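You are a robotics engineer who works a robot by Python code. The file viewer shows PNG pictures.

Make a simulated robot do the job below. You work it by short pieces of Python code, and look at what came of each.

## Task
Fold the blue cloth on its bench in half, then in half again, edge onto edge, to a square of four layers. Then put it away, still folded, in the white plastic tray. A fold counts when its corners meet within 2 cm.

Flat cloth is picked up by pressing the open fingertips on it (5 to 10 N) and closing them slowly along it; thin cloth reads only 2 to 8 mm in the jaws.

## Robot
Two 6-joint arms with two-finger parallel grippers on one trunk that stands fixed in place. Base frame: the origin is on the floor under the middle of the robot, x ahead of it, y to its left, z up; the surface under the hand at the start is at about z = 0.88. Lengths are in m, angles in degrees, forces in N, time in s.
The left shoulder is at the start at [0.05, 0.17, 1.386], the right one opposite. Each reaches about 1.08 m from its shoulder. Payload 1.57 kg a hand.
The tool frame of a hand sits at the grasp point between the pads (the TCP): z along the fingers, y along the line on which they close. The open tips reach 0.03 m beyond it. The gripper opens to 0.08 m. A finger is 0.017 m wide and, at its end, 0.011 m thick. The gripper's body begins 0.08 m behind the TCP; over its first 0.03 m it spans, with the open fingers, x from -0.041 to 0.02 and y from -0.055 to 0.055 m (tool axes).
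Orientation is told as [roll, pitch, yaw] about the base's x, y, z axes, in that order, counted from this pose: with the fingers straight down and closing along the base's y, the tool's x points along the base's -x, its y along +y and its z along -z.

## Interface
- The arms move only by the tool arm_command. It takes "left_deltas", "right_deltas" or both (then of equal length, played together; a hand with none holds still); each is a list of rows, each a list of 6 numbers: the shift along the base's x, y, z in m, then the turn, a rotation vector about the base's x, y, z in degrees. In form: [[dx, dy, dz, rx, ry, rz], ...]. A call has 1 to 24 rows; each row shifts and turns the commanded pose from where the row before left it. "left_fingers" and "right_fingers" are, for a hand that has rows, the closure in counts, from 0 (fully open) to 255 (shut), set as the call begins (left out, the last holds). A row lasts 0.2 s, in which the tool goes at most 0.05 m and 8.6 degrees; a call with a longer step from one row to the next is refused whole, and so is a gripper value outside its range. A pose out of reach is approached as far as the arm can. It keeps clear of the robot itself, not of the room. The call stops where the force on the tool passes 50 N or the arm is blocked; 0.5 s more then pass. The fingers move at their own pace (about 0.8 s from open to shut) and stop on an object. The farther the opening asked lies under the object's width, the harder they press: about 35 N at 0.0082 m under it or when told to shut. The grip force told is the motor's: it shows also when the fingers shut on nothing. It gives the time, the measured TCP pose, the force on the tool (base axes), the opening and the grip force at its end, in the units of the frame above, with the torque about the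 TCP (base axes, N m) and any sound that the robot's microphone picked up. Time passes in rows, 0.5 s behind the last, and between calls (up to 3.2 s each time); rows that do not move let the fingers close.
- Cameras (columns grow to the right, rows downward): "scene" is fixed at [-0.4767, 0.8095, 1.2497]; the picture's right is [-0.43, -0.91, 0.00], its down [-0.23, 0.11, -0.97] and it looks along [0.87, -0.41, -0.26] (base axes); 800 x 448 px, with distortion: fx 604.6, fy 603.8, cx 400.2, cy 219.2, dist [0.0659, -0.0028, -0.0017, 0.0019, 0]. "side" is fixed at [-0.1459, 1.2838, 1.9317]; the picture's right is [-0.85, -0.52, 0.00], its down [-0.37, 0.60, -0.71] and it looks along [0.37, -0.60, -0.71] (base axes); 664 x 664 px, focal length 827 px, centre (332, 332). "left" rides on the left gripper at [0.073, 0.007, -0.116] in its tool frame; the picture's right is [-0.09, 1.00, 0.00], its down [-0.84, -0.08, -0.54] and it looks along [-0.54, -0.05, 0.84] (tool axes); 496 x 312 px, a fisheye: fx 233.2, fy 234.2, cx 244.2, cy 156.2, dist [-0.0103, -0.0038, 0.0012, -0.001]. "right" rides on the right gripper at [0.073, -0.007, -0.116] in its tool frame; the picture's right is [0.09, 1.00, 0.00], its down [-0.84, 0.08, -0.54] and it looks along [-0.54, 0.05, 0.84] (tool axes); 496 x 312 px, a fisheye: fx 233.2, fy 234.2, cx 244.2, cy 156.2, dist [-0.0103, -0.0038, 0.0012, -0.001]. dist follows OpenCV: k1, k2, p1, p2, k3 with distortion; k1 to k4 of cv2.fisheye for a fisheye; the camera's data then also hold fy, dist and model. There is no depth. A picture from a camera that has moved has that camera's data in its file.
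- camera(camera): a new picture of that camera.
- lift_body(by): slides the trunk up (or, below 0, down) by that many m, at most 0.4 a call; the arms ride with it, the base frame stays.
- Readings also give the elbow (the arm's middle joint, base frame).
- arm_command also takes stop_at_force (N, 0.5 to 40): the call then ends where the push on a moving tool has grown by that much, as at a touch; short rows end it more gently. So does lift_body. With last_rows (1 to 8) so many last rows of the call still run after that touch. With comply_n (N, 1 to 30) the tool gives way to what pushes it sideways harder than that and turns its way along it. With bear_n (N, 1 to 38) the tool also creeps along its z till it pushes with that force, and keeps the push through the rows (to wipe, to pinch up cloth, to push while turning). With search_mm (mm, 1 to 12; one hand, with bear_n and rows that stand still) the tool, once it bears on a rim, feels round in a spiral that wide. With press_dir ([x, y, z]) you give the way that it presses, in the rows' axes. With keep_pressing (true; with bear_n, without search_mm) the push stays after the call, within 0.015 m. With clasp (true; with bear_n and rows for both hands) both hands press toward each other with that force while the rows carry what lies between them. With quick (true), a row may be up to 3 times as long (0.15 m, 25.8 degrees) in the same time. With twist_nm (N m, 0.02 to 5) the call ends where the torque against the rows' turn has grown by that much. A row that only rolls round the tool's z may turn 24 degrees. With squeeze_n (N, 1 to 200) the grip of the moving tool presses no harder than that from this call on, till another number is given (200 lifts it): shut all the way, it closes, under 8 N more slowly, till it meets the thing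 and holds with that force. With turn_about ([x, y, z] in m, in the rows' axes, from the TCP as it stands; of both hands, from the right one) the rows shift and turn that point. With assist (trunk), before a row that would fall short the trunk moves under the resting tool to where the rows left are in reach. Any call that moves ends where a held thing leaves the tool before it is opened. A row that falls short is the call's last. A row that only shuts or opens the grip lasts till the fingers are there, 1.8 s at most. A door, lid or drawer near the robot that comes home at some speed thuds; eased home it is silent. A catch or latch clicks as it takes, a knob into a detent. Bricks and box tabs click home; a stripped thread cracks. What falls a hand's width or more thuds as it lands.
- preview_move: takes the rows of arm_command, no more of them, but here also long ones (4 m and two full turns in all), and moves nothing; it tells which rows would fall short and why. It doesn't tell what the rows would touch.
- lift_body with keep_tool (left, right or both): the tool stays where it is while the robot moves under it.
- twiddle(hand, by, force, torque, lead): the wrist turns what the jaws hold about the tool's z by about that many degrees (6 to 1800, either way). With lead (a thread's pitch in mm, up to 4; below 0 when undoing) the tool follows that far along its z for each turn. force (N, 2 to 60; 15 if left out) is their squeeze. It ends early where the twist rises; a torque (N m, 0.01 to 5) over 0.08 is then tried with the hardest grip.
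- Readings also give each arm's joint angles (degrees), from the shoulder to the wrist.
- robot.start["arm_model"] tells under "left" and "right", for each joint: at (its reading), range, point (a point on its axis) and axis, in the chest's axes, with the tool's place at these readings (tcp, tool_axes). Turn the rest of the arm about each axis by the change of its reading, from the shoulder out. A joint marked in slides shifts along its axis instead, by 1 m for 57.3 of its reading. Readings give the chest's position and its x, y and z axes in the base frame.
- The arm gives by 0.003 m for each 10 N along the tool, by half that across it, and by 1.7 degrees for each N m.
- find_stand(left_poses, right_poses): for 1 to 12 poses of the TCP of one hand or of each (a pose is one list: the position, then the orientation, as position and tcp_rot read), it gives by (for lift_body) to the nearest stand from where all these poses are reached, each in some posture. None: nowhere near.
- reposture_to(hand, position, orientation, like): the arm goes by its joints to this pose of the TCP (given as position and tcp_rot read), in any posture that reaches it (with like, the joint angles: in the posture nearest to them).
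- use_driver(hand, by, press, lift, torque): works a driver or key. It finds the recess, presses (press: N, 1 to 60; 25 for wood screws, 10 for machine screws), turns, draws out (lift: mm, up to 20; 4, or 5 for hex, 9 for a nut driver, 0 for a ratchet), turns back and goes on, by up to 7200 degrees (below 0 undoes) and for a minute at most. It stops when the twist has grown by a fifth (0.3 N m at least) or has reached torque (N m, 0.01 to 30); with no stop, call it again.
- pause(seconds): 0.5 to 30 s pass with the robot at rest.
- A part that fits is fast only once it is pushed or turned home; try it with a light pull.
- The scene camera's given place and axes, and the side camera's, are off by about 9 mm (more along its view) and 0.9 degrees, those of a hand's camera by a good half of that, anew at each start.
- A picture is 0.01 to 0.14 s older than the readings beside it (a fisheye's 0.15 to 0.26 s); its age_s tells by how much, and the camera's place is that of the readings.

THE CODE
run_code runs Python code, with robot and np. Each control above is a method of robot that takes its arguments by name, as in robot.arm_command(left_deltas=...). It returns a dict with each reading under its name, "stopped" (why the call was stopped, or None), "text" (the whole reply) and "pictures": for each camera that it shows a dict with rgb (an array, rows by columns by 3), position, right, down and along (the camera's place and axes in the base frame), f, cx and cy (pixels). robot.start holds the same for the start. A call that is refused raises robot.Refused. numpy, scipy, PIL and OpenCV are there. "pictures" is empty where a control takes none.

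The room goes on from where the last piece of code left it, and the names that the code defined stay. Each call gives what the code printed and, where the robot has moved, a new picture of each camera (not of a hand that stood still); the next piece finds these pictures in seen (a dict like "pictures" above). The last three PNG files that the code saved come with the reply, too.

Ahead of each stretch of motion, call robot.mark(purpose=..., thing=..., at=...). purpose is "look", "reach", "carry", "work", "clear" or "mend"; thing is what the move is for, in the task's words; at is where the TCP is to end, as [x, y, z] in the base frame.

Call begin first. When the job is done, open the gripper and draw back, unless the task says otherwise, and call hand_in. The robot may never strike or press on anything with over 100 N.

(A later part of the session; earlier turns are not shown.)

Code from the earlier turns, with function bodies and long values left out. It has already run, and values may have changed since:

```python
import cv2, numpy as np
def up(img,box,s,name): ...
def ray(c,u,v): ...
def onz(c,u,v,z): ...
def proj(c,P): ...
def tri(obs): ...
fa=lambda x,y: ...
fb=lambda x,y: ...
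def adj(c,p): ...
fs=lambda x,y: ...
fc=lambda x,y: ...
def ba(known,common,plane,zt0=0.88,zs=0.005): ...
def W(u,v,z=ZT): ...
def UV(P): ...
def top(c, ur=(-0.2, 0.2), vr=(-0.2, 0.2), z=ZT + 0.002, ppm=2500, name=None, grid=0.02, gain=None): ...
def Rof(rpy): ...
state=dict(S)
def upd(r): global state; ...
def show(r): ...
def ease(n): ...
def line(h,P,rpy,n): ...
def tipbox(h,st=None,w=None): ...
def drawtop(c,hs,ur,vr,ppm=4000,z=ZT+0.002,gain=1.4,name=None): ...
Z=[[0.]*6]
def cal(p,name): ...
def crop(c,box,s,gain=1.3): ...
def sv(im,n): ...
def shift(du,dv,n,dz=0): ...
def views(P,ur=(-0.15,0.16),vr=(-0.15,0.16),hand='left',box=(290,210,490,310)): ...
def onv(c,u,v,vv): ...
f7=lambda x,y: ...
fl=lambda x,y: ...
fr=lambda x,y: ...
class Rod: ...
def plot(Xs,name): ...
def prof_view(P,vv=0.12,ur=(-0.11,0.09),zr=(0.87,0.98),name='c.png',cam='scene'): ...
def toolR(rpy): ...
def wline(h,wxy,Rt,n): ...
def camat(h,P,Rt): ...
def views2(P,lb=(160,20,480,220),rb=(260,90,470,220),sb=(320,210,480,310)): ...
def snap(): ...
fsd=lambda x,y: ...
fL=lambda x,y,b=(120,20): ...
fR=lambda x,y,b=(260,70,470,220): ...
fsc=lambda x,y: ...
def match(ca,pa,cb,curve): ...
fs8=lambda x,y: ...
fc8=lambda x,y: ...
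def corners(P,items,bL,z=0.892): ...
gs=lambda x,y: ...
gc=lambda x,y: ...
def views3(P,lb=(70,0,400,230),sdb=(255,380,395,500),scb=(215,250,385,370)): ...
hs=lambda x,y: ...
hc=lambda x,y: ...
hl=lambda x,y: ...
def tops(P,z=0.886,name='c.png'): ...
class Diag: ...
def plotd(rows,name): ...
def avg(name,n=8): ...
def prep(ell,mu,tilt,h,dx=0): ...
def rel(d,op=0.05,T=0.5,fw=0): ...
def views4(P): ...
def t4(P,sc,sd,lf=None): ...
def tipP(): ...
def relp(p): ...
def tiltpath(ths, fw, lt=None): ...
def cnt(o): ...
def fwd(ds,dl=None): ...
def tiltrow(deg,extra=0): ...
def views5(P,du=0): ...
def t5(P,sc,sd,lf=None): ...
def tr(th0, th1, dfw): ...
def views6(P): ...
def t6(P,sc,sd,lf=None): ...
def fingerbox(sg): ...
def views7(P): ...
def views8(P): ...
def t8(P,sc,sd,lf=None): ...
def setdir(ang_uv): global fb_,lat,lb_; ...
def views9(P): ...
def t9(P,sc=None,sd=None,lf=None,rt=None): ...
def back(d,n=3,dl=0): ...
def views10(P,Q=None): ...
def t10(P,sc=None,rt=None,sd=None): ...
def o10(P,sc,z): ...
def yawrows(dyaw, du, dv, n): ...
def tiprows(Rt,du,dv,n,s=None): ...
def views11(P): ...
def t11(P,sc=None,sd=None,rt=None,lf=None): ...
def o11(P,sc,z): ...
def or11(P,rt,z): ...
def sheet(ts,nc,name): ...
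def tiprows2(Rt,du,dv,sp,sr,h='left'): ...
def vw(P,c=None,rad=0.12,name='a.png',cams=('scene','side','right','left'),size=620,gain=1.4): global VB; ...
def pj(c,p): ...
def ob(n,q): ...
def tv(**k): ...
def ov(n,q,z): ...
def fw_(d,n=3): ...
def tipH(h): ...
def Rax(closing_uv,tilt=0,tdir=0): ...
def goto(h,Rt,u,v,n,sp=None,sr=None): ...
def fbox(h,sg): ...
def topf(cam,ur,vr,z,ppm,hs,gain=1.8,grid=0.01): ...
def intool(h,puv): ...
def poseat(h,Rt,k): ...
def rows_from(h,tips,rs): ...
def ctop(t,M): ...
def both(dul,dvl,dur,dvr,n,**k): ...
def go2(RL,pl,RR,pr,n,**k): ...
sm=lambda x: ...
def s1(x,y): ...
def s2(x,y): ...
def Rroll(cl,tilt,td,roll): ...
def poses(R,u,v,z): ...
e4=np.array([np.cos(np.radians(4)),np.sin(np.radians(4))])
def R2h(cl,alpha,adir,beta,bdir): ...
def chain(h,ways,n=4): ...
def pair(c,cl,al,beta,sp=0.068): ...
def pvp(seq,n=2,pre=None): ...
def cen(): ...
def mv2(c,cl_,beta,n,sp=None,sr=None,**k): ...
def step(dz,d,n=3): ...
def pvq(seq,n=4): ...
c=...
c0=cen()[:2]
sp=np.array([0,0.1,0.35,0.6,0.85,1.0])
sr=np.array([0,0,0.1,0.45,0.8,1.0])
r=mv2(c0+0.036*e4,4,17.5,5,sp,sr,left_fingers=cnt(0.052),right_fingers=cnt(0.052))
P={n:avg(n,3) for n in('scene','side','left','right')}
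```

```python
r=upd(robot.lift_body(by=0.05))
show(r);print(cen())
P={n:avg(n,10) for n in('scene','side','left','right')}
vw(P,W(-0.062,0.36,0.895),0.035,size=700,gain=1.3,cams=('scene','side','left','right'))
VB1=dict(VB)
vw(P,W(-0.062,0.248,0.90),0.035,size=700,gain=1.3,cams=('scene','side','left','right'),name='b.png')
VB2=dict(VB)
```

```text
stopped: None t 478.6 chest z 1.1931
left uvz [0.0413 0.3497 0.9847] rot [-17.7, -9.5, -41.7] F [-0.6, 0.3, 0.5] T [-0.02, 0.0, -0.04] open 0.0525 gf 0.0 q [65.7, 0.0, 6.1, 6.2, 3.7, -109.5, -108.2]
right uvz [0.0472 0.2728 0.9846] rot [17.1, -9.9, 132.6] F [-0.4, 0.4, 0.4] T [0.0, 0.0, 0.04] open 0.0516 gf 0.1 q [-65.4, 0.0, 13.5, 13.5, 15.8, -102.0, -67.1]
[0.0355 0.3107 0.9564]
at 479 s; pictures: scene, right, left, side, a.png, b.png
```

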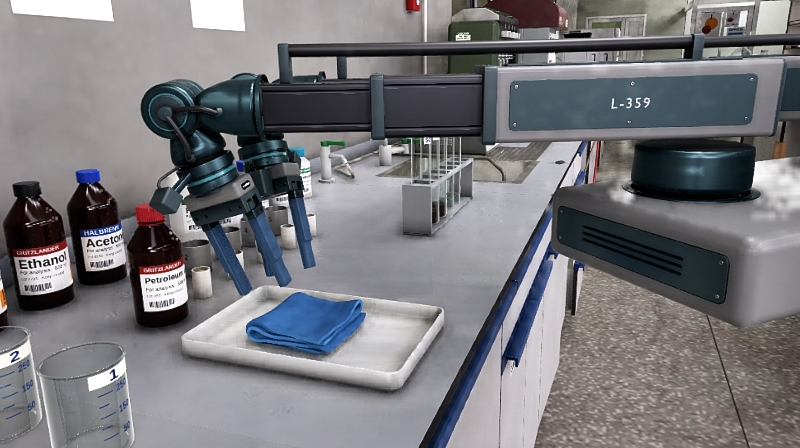

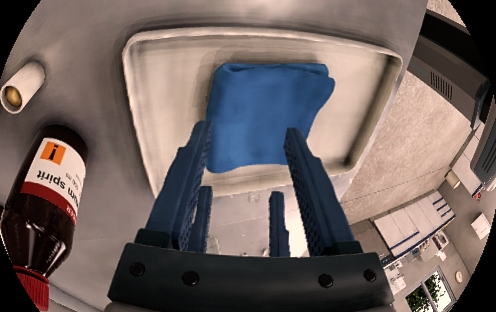

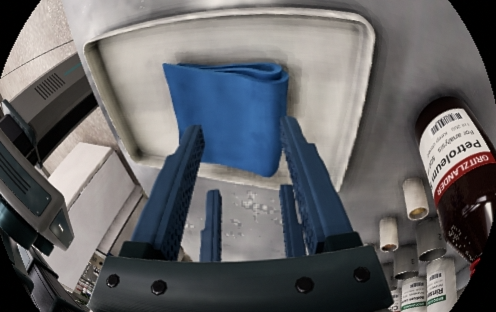

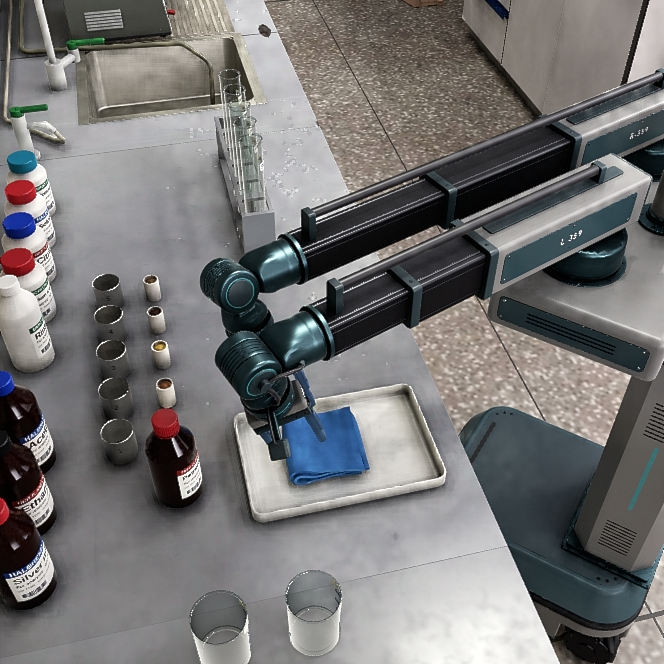

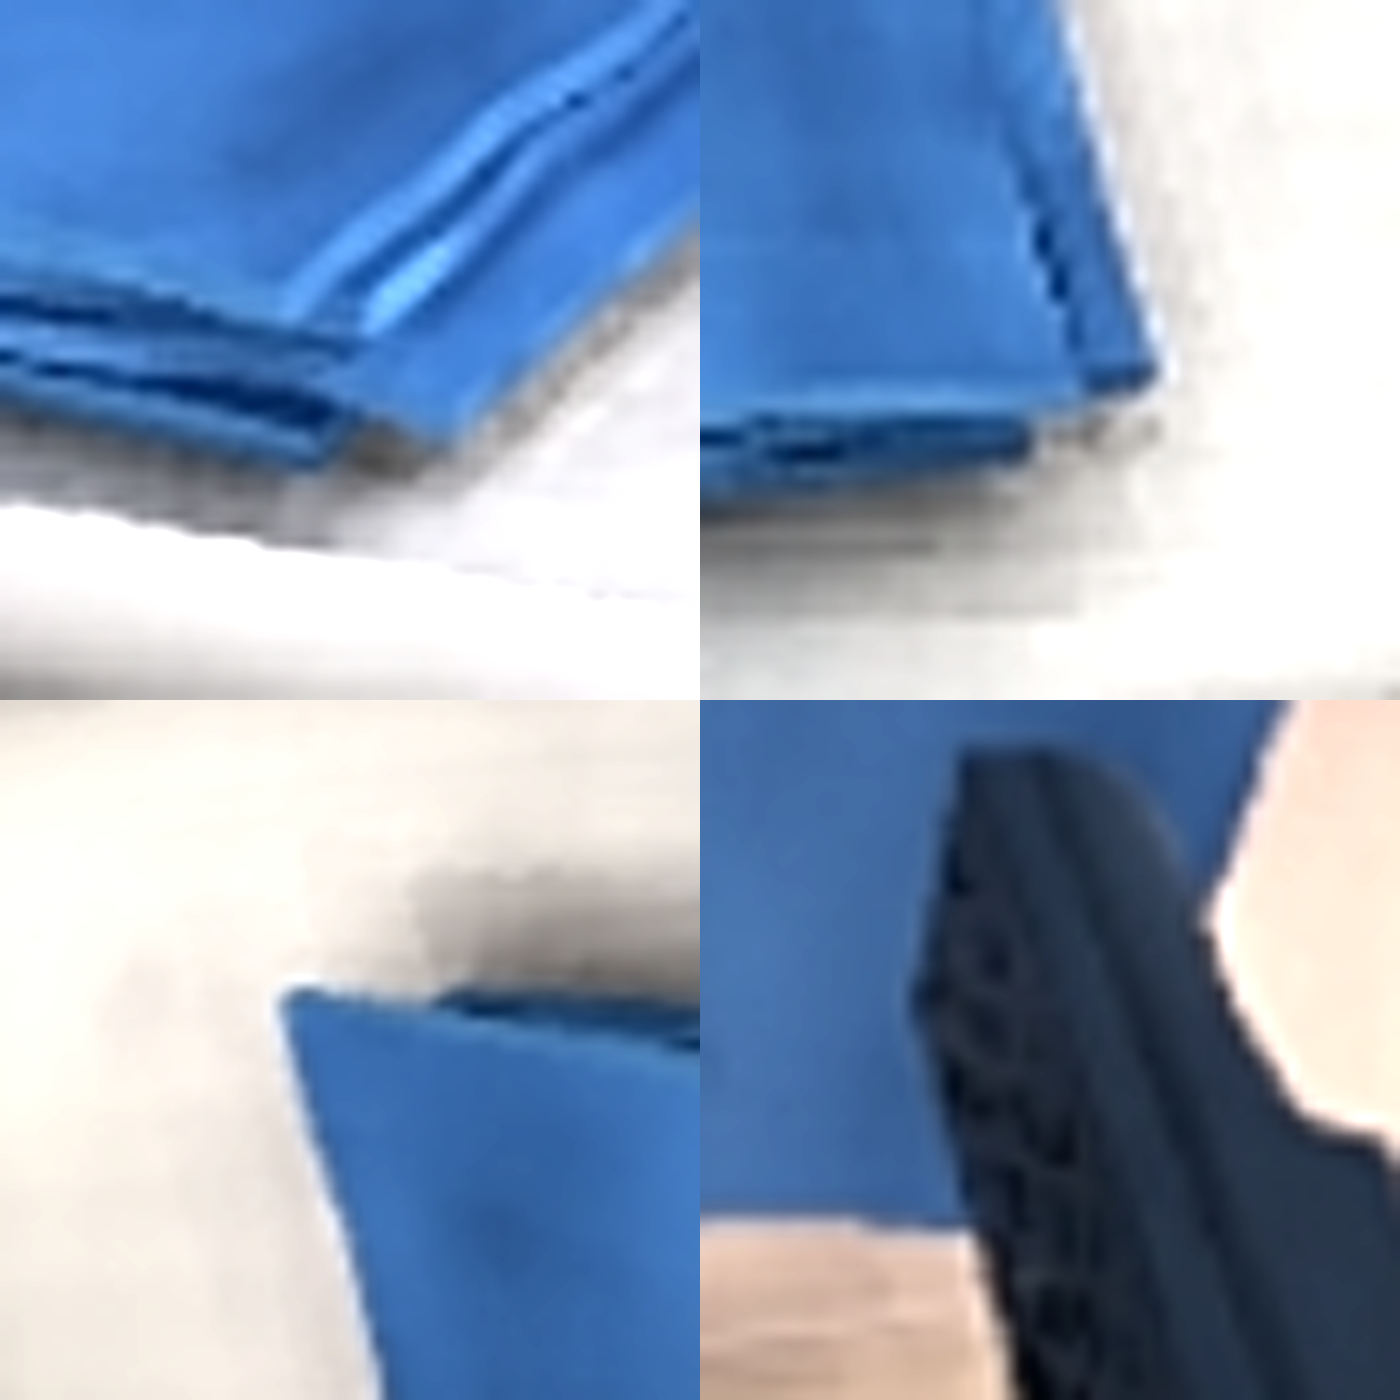

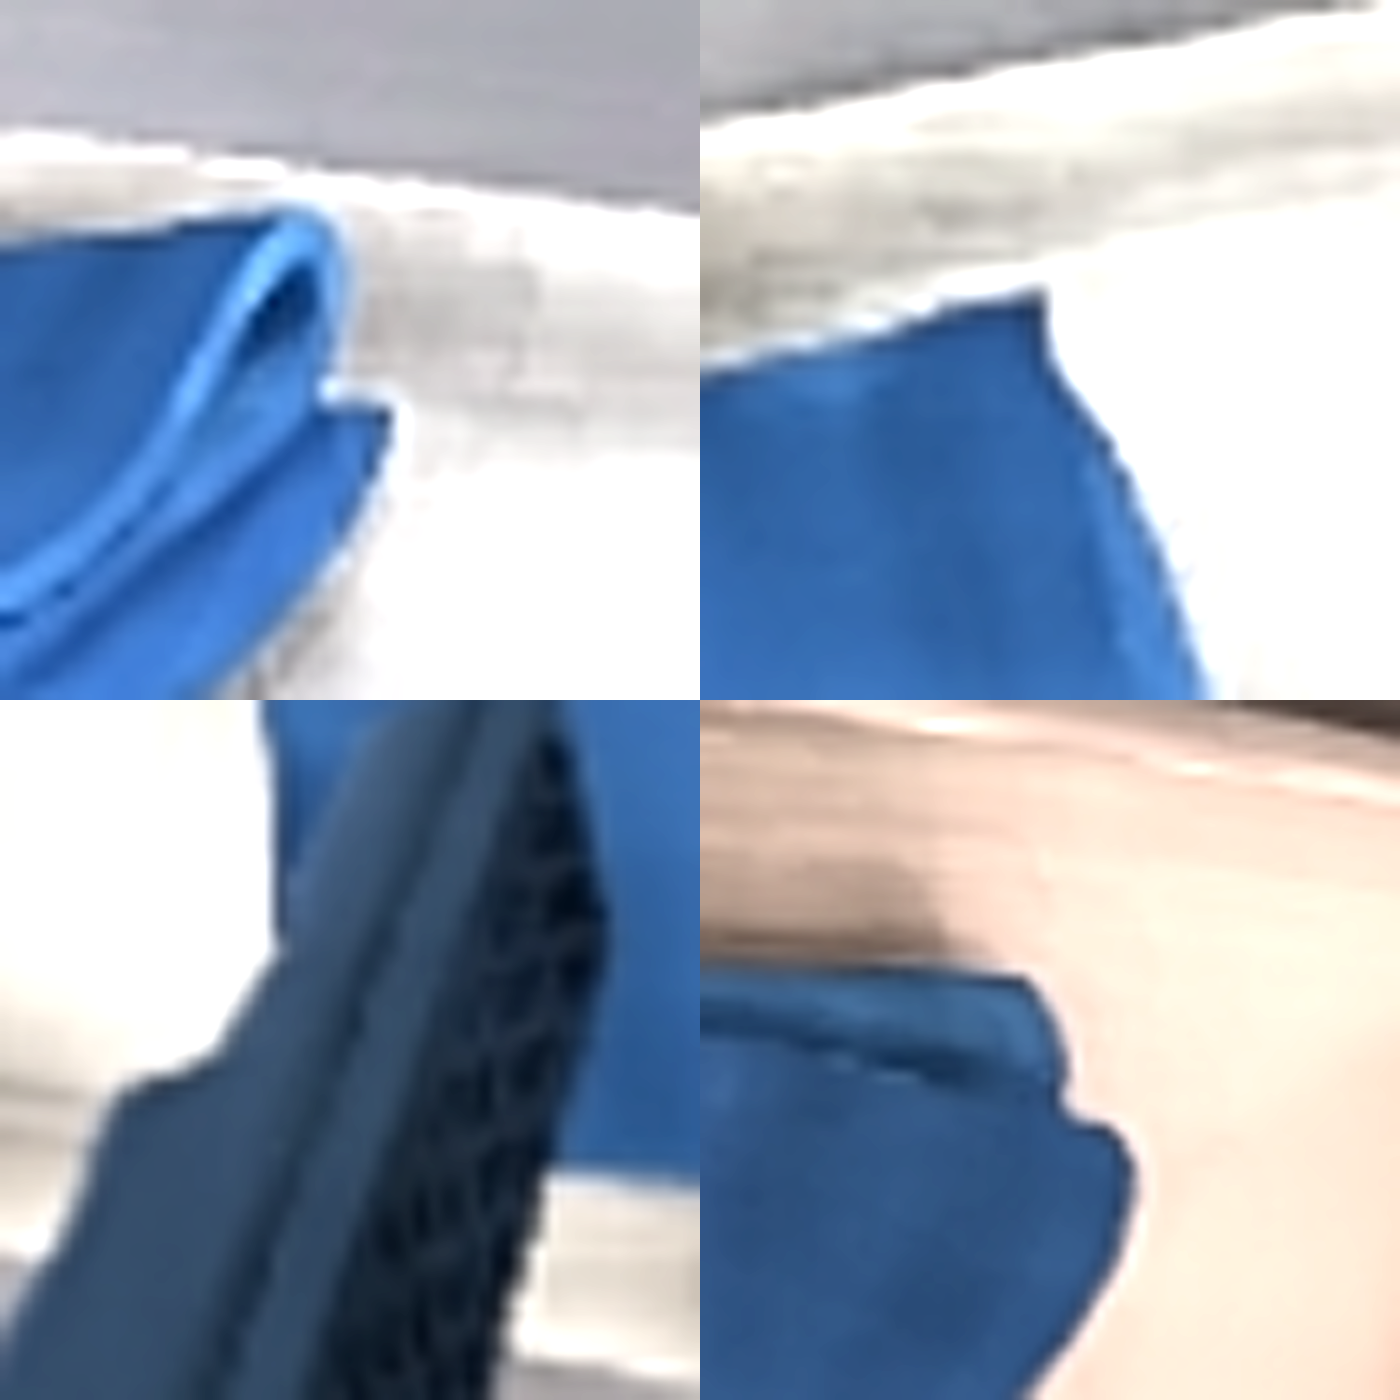

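```python
VB=VB1
c={'LO':tv(scene=(318,452),side=(1028,445),left=(440,1000)),
'LI':tv(scene=(452,432),side=(1155,380)),
'UO':tv(scene=(290,322),side=(1082,395),left=(288,995))}
c['UI']=(ov('scene',(372,335),0.895),0)
for z in(0.893,0.895,0.897,0.899):print('UI at',z,ov('scene',(372,335),z))
VB=VB2
c['Um top']=tv(scene=(303,222),side=(1043,305),right=(1130,1170))
c['Um side']=tv(scene=(335,275),right=(1108,1128))
c['Lm']=tv(scene=(385,420),right=(1035,990))
for k,v in c.items():print(k,v)
import itertools
for a,b in list(itertools.combinations(['LO','LI','UI','UO'],2))+[('Um top','Lm'),('Um side','Lm')]:
    d=c[a][0]-c[b][0];print(a,b,'3D',round(float(np.linalg.norm(d)),4),'flat',round(float(np.linalg.norm(d[:2])),4))
sv(crop(P['scene'],(235,280,385,365),10,1.3),'c.png')
```

```text
UI at 0.893 [-0.0574  0.3515  0.893 ]
UI at 0.895 [-0.0595  0.3549  0.895 ]
UI at 0.897 [-0.0616  0.3583  0.897 ]
UI at 0.899 [-0.0637  0.3617  0.899 ]
LO (array([-0.0576,  0.362 ,  0.8861]), [0.0002, 0.0001, 0.0001])
LI (array([-0.0706,  0.3591,  0.8894]), [0.0003, 0.0003])
UO (array([-0.0608,  0.3706,  0.9046]), [0.0007, 0.0004, 0.0005])
UI (array([-0.0595,  0.3549,  0.895 ]), 0)
Um top (array([-0.0591,  0.2524,  0.9165]), [0.0012, 0.0007, 0.0017])
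Um side (array([-0.0609,  0.2503,  0.9107]), [0.0008, 0.0008])
Lm (array([-0.0623,  0.2439,  0.8929]), [0.0005, 0.0005])
LO LI 3D 0.0138 flat 0.0134
LO UI 3D 0.0116 flat 0.0074
LO UO 3D 0.0206 flat 0.0091
LI UI 3D 0.0132 flat 0.0119
LI UO 3D 0.0214 flat 0.0151
UI UO 3D 0.0185 flat 0.0158
Um top Lm 3D 0.0254 flat 0.0091
Um side Lm 3D 0.019 flat 0.0066
at 479 s; pictures: c.png
```

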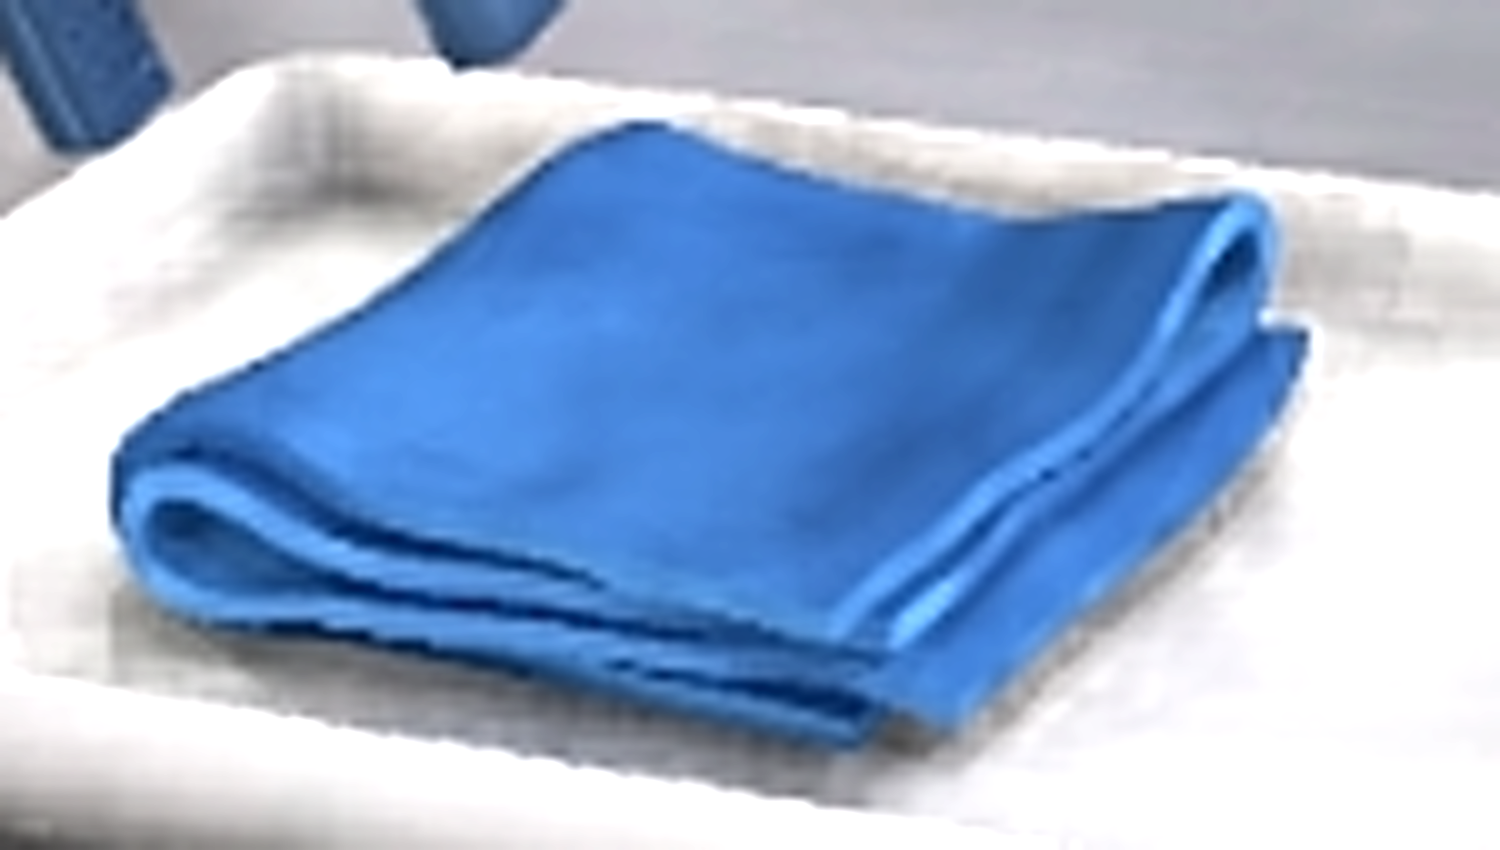

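```python
RN=Rax(4,15,184);pN=np.array([-0.056,0.385])
n=16;t=np.linspace(0,1,n+1)
ld,Tl=goto('left',RN,*pN,n,sp=sm((t-0.15)/0.6),sr=sm((t-0.15)/0.6))
rd,Tr=goto('right',Rof(state['right_tcp_rot']),-0.30,-0.10,n)
pv=robot.preview_move(left_deltas=ld+shift(-0.002,-0.018,2),right_deltas=rd+Z*2)['text'];print(pv,Tl[-1],Tr[-1]);assert 'every row' in pv
robot.mark(purpose="reach",thing="blue cloth",at=[float(x) for x in W(pN[0]+0.008,pN[1],0.926)])
r=upd(robot.arm_command(left_deltas=ld,right_deltas=rd,left_fingers=250))
zt=UV(tipH('left'))[2]
r=upd(robot.lift_body(by=round(0.916-zt,4)))
show(r);print(UV(tipH('left')),UV(tipH('right')))
P={n:avg(n,6) for n in('scene','side','left')}
vw(P,W(-0.058,0.368,0.90),0.05,size=640,gain=1.3,cams=('scene','side','left','left'))
sv(topf(P['left'],(-0.12,0.06),(0.26,0.43),0.9046,5000,['left'],gain=1.3,grid=0.01),'b.png')
```

```text
every row is in reach [-0.056   0.385   0.9499] [-0.3    -0.1     0.9564]
stopped: None t 484.4 chest z 1.1586
left uvz [-0.0486  0.3858  0.9452] rot [-15.1, -0.2, -44.6] F [-0.2, 0.0, 0.0] T [0.0, -0.03, 0.01] open 0.0019 gf 0.1 q [69.7, 0.0, 3.7, 3.8, -6.3, -103.7, -114.9]
right uvz [-0.2916 -0.1063  0.9525] rot [17.3, -9.9, 132.6] F [0.1, 0.5, -0.8] T [0.04, 0.01, -0.01] open 0.0516 gf 0.1 q [-38.4, 0.0, 1.7, 1.7, 8.6, -107.9, -94.4]
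[-0.0564  0.3851  0.9162] [-0.3006 -0.1016  0.9243]
at 484 s; pictures: scene, right, left, side, a.png, b.png
```

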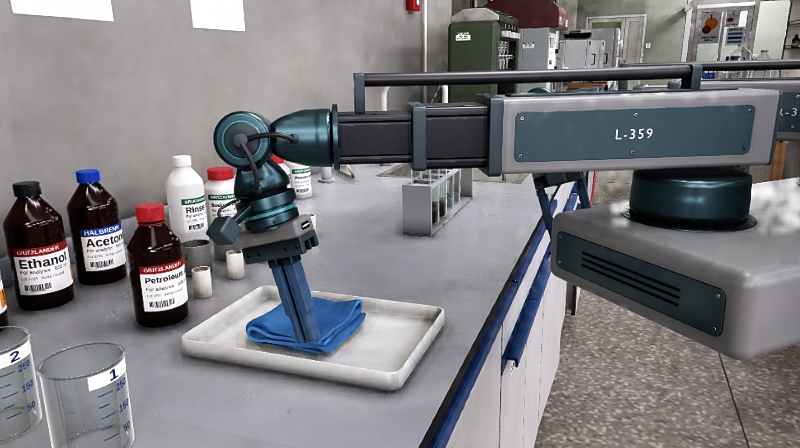

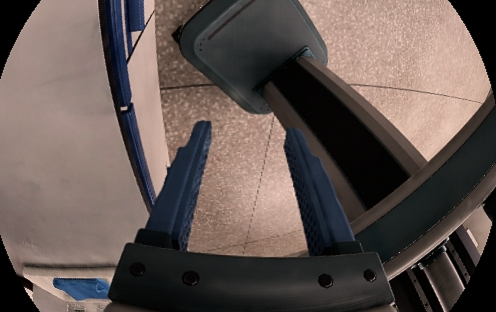

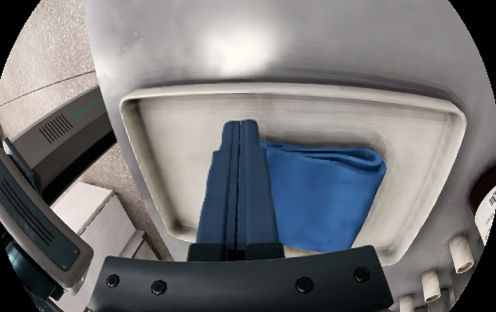

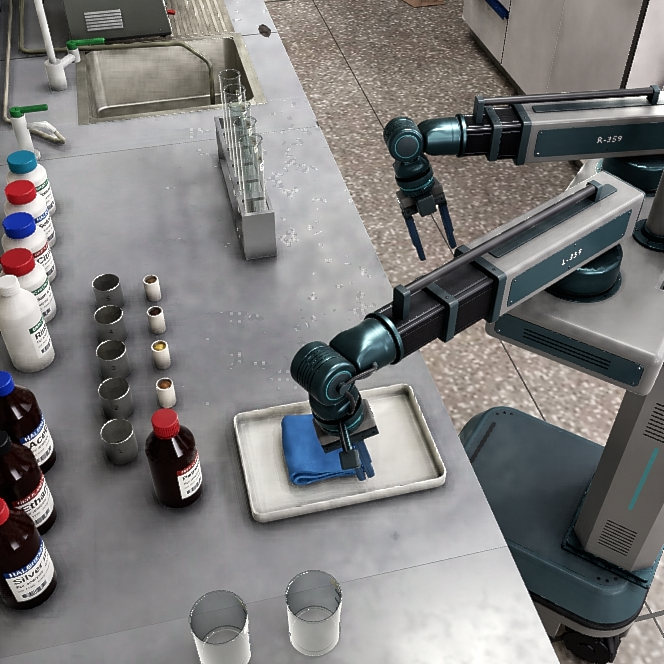

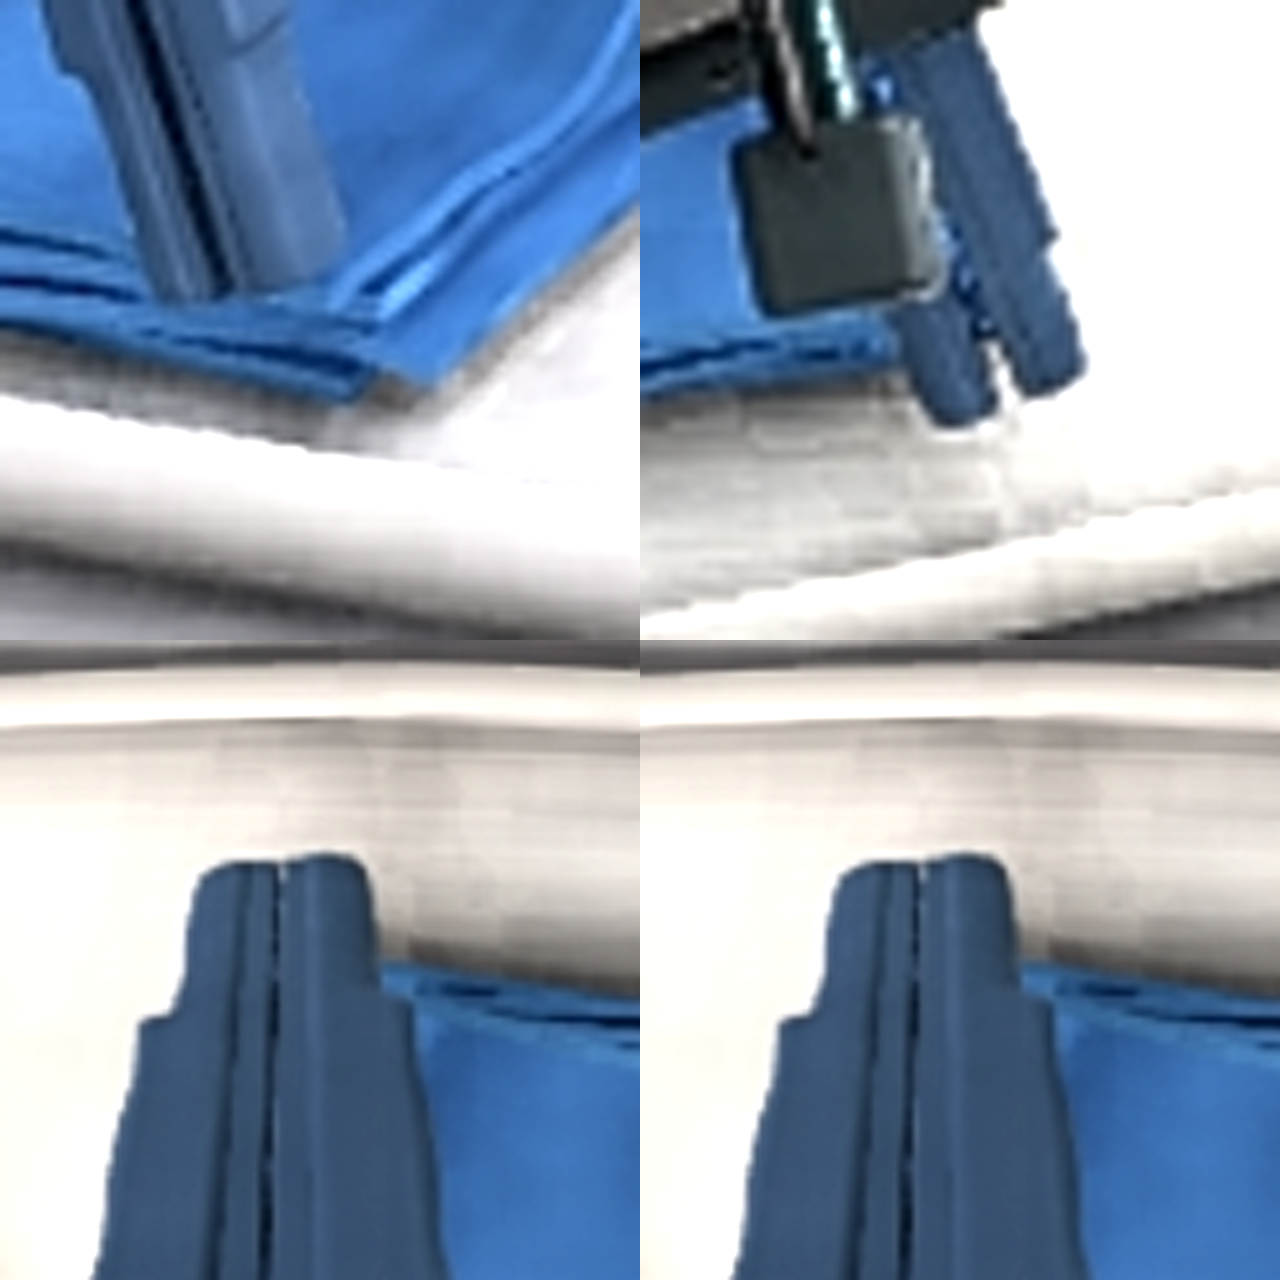

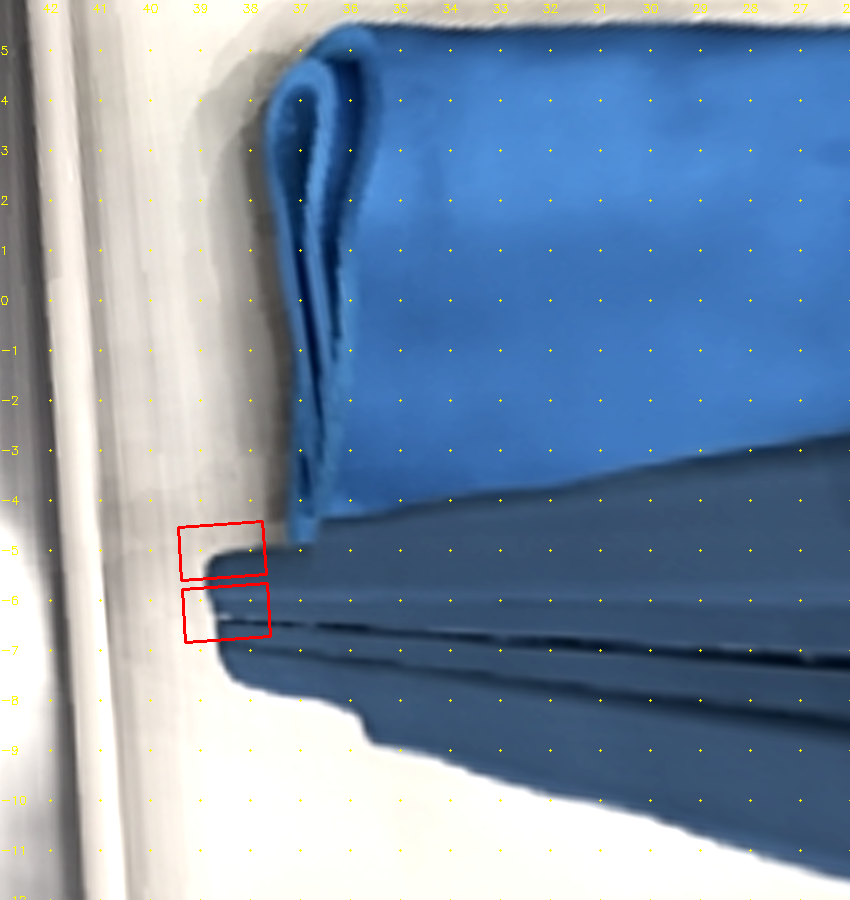

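```python
r=upd(robot.lift_body(by=-0.021,stop_at_force=3))
print(r['stopped'],UV(tipH('left')))
robot.mark(purpose="work",thing="blue cloth",at=[float(x) for x in W(-0.05,0.369,0.925)])
r=upd(robot.arm_command(left_deltas=shift(-0.001,-0.016,4)))
show(r);print(UV(tipH('left')))
P={n:avg(n,6) for n in('scene','side','left')}
vw(P,W(-0.05,0.36,0.897),0.06,size=640,gain=1.3,cams=('scene','side','left','left'))
```

```text
None [-0.0557  0.3855  0.8967]
stopped: None t 487.3 chest z 1.1386
left uvz [-0.049   0.3689  0.9259] rot [-15.1, 0.0, -44.5] F [0.1, 1.0, 0.0] T [0.01, -0.05, -0.02] open 0.0019 gf 0.1 q [68.2, 0.0, 3.4, 3.5, -5.9, -103.8, -113.4]
right uvz [-0.2919 -0.1041  0.9308] rot [17.3, -9.9, 132.6] F [-0.7, -0.4, -0.4] T [0.0, -0.04, 0.01] open 0.0516 gf 0.1 q [-38.5, 0.0, 1.7, 1.7, 8.6, -107.9, -94.3]
[-0.0568  0.3683  0.8969]
at 487 s; pictures: scene, right, left, side, a.png
```

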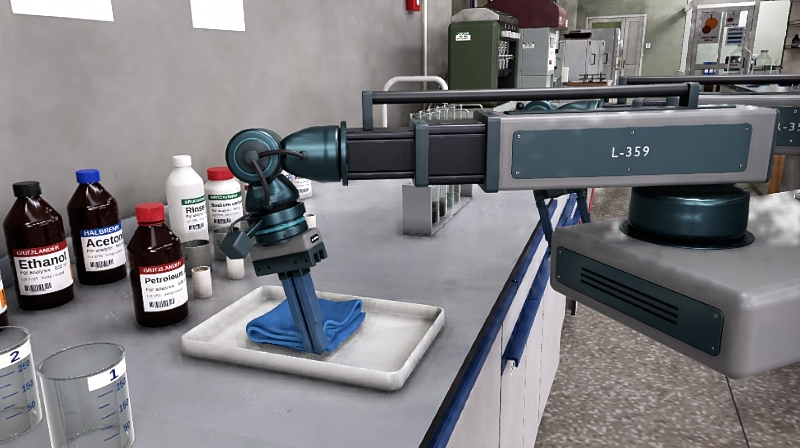

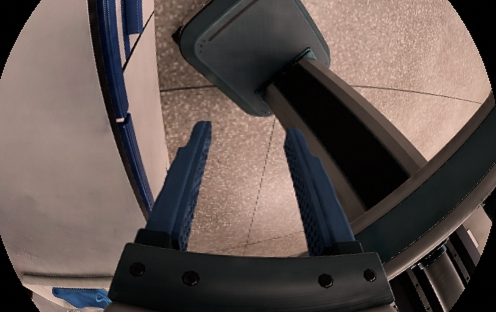

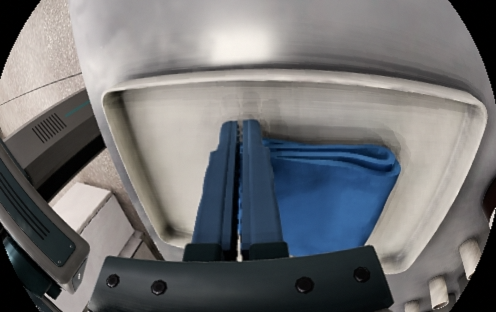

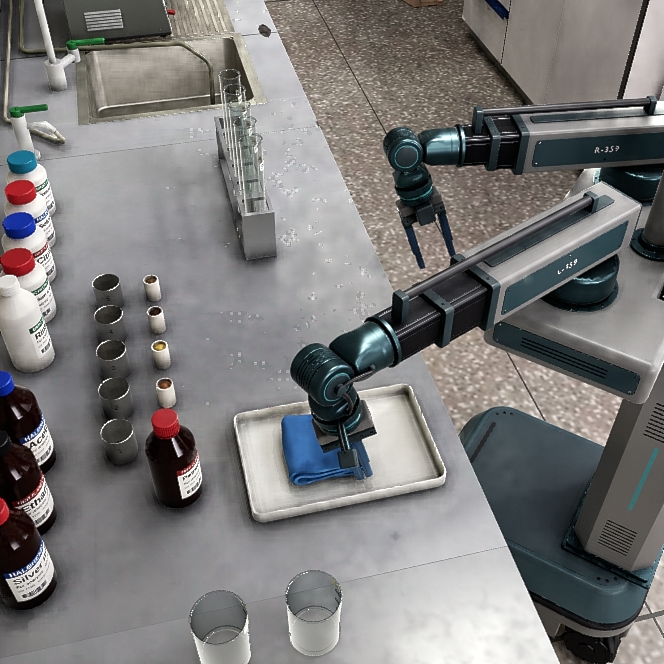

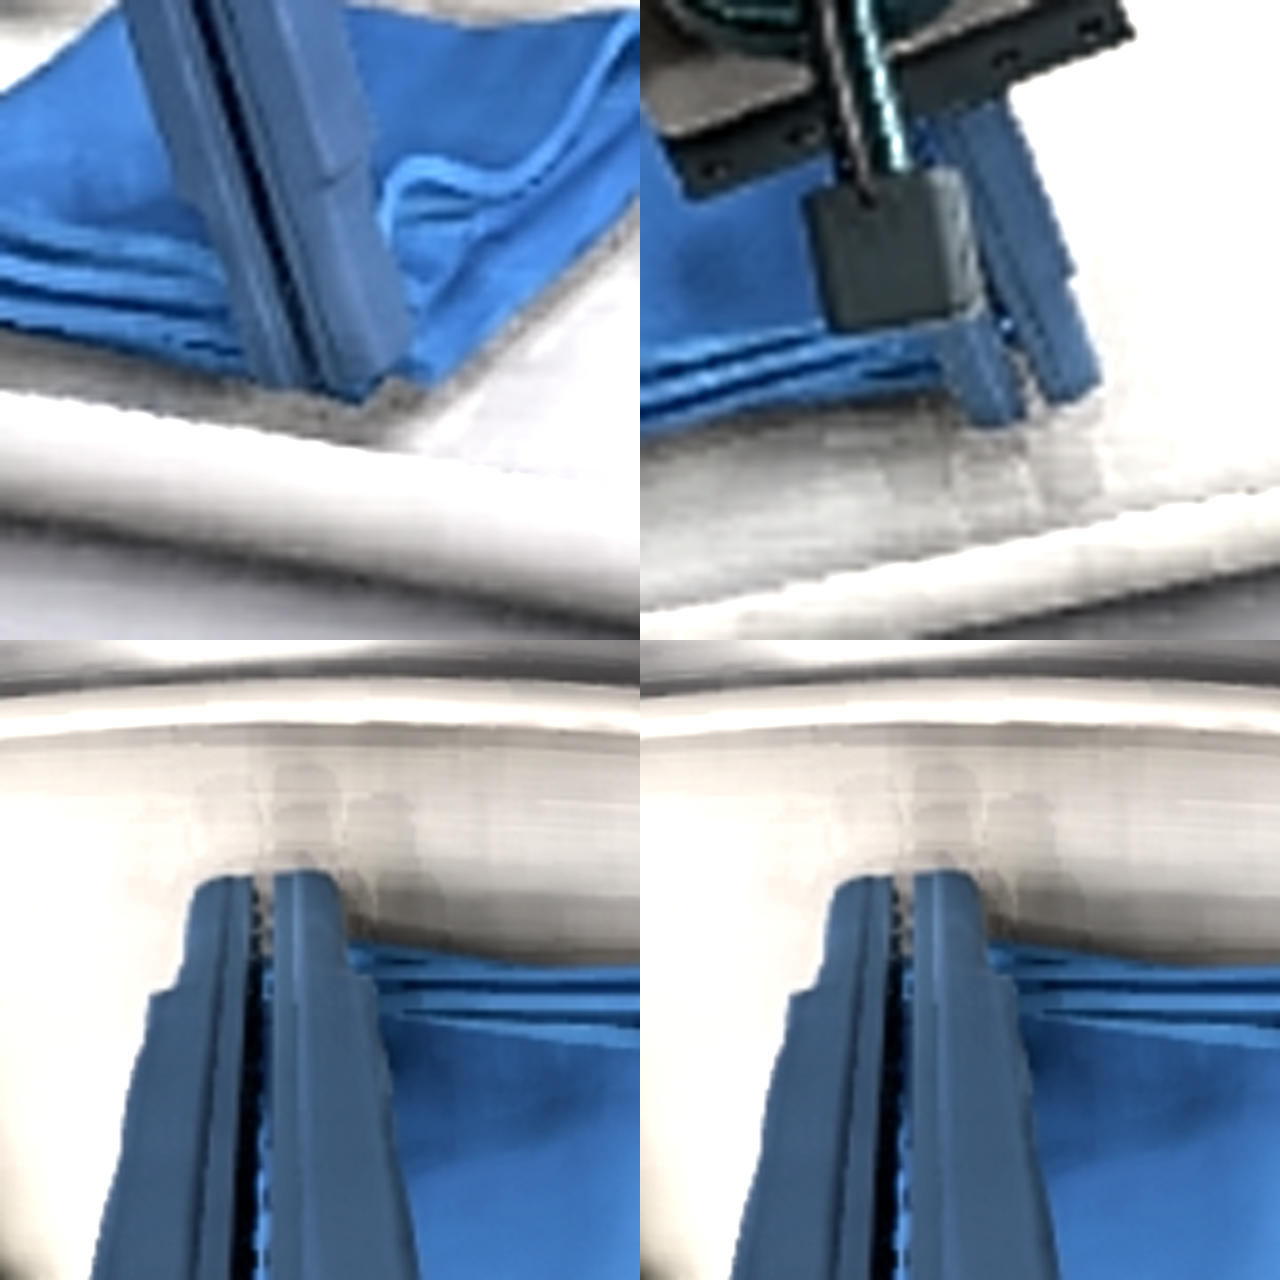

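```python
robot.mark(purpose="clear",thing="blue cloth",at=[float(x) for x in W(-0.048,0.383,0.975)])
r=upd(robot.arm_command(left_deltas=shift(0.0,0.015,3)))
r=upd(robot.lift_body(by=0.04))
print(UV(tipH('left')))
P={n:avg(n,10) for n in('scene','side','left')}
vw(P,W(-0.062,0.36,0.895),0.035,size=700,gain=1.3,cams=('scene','side','left','left'))
sv(crop(P['scene'],(235,280,385,365),10,1.3),'c.png')
```

```text
[-0.0585  0.3851  0.9367]
at 489 s; pictures: scene, right, left, side, a.png, c.png
```

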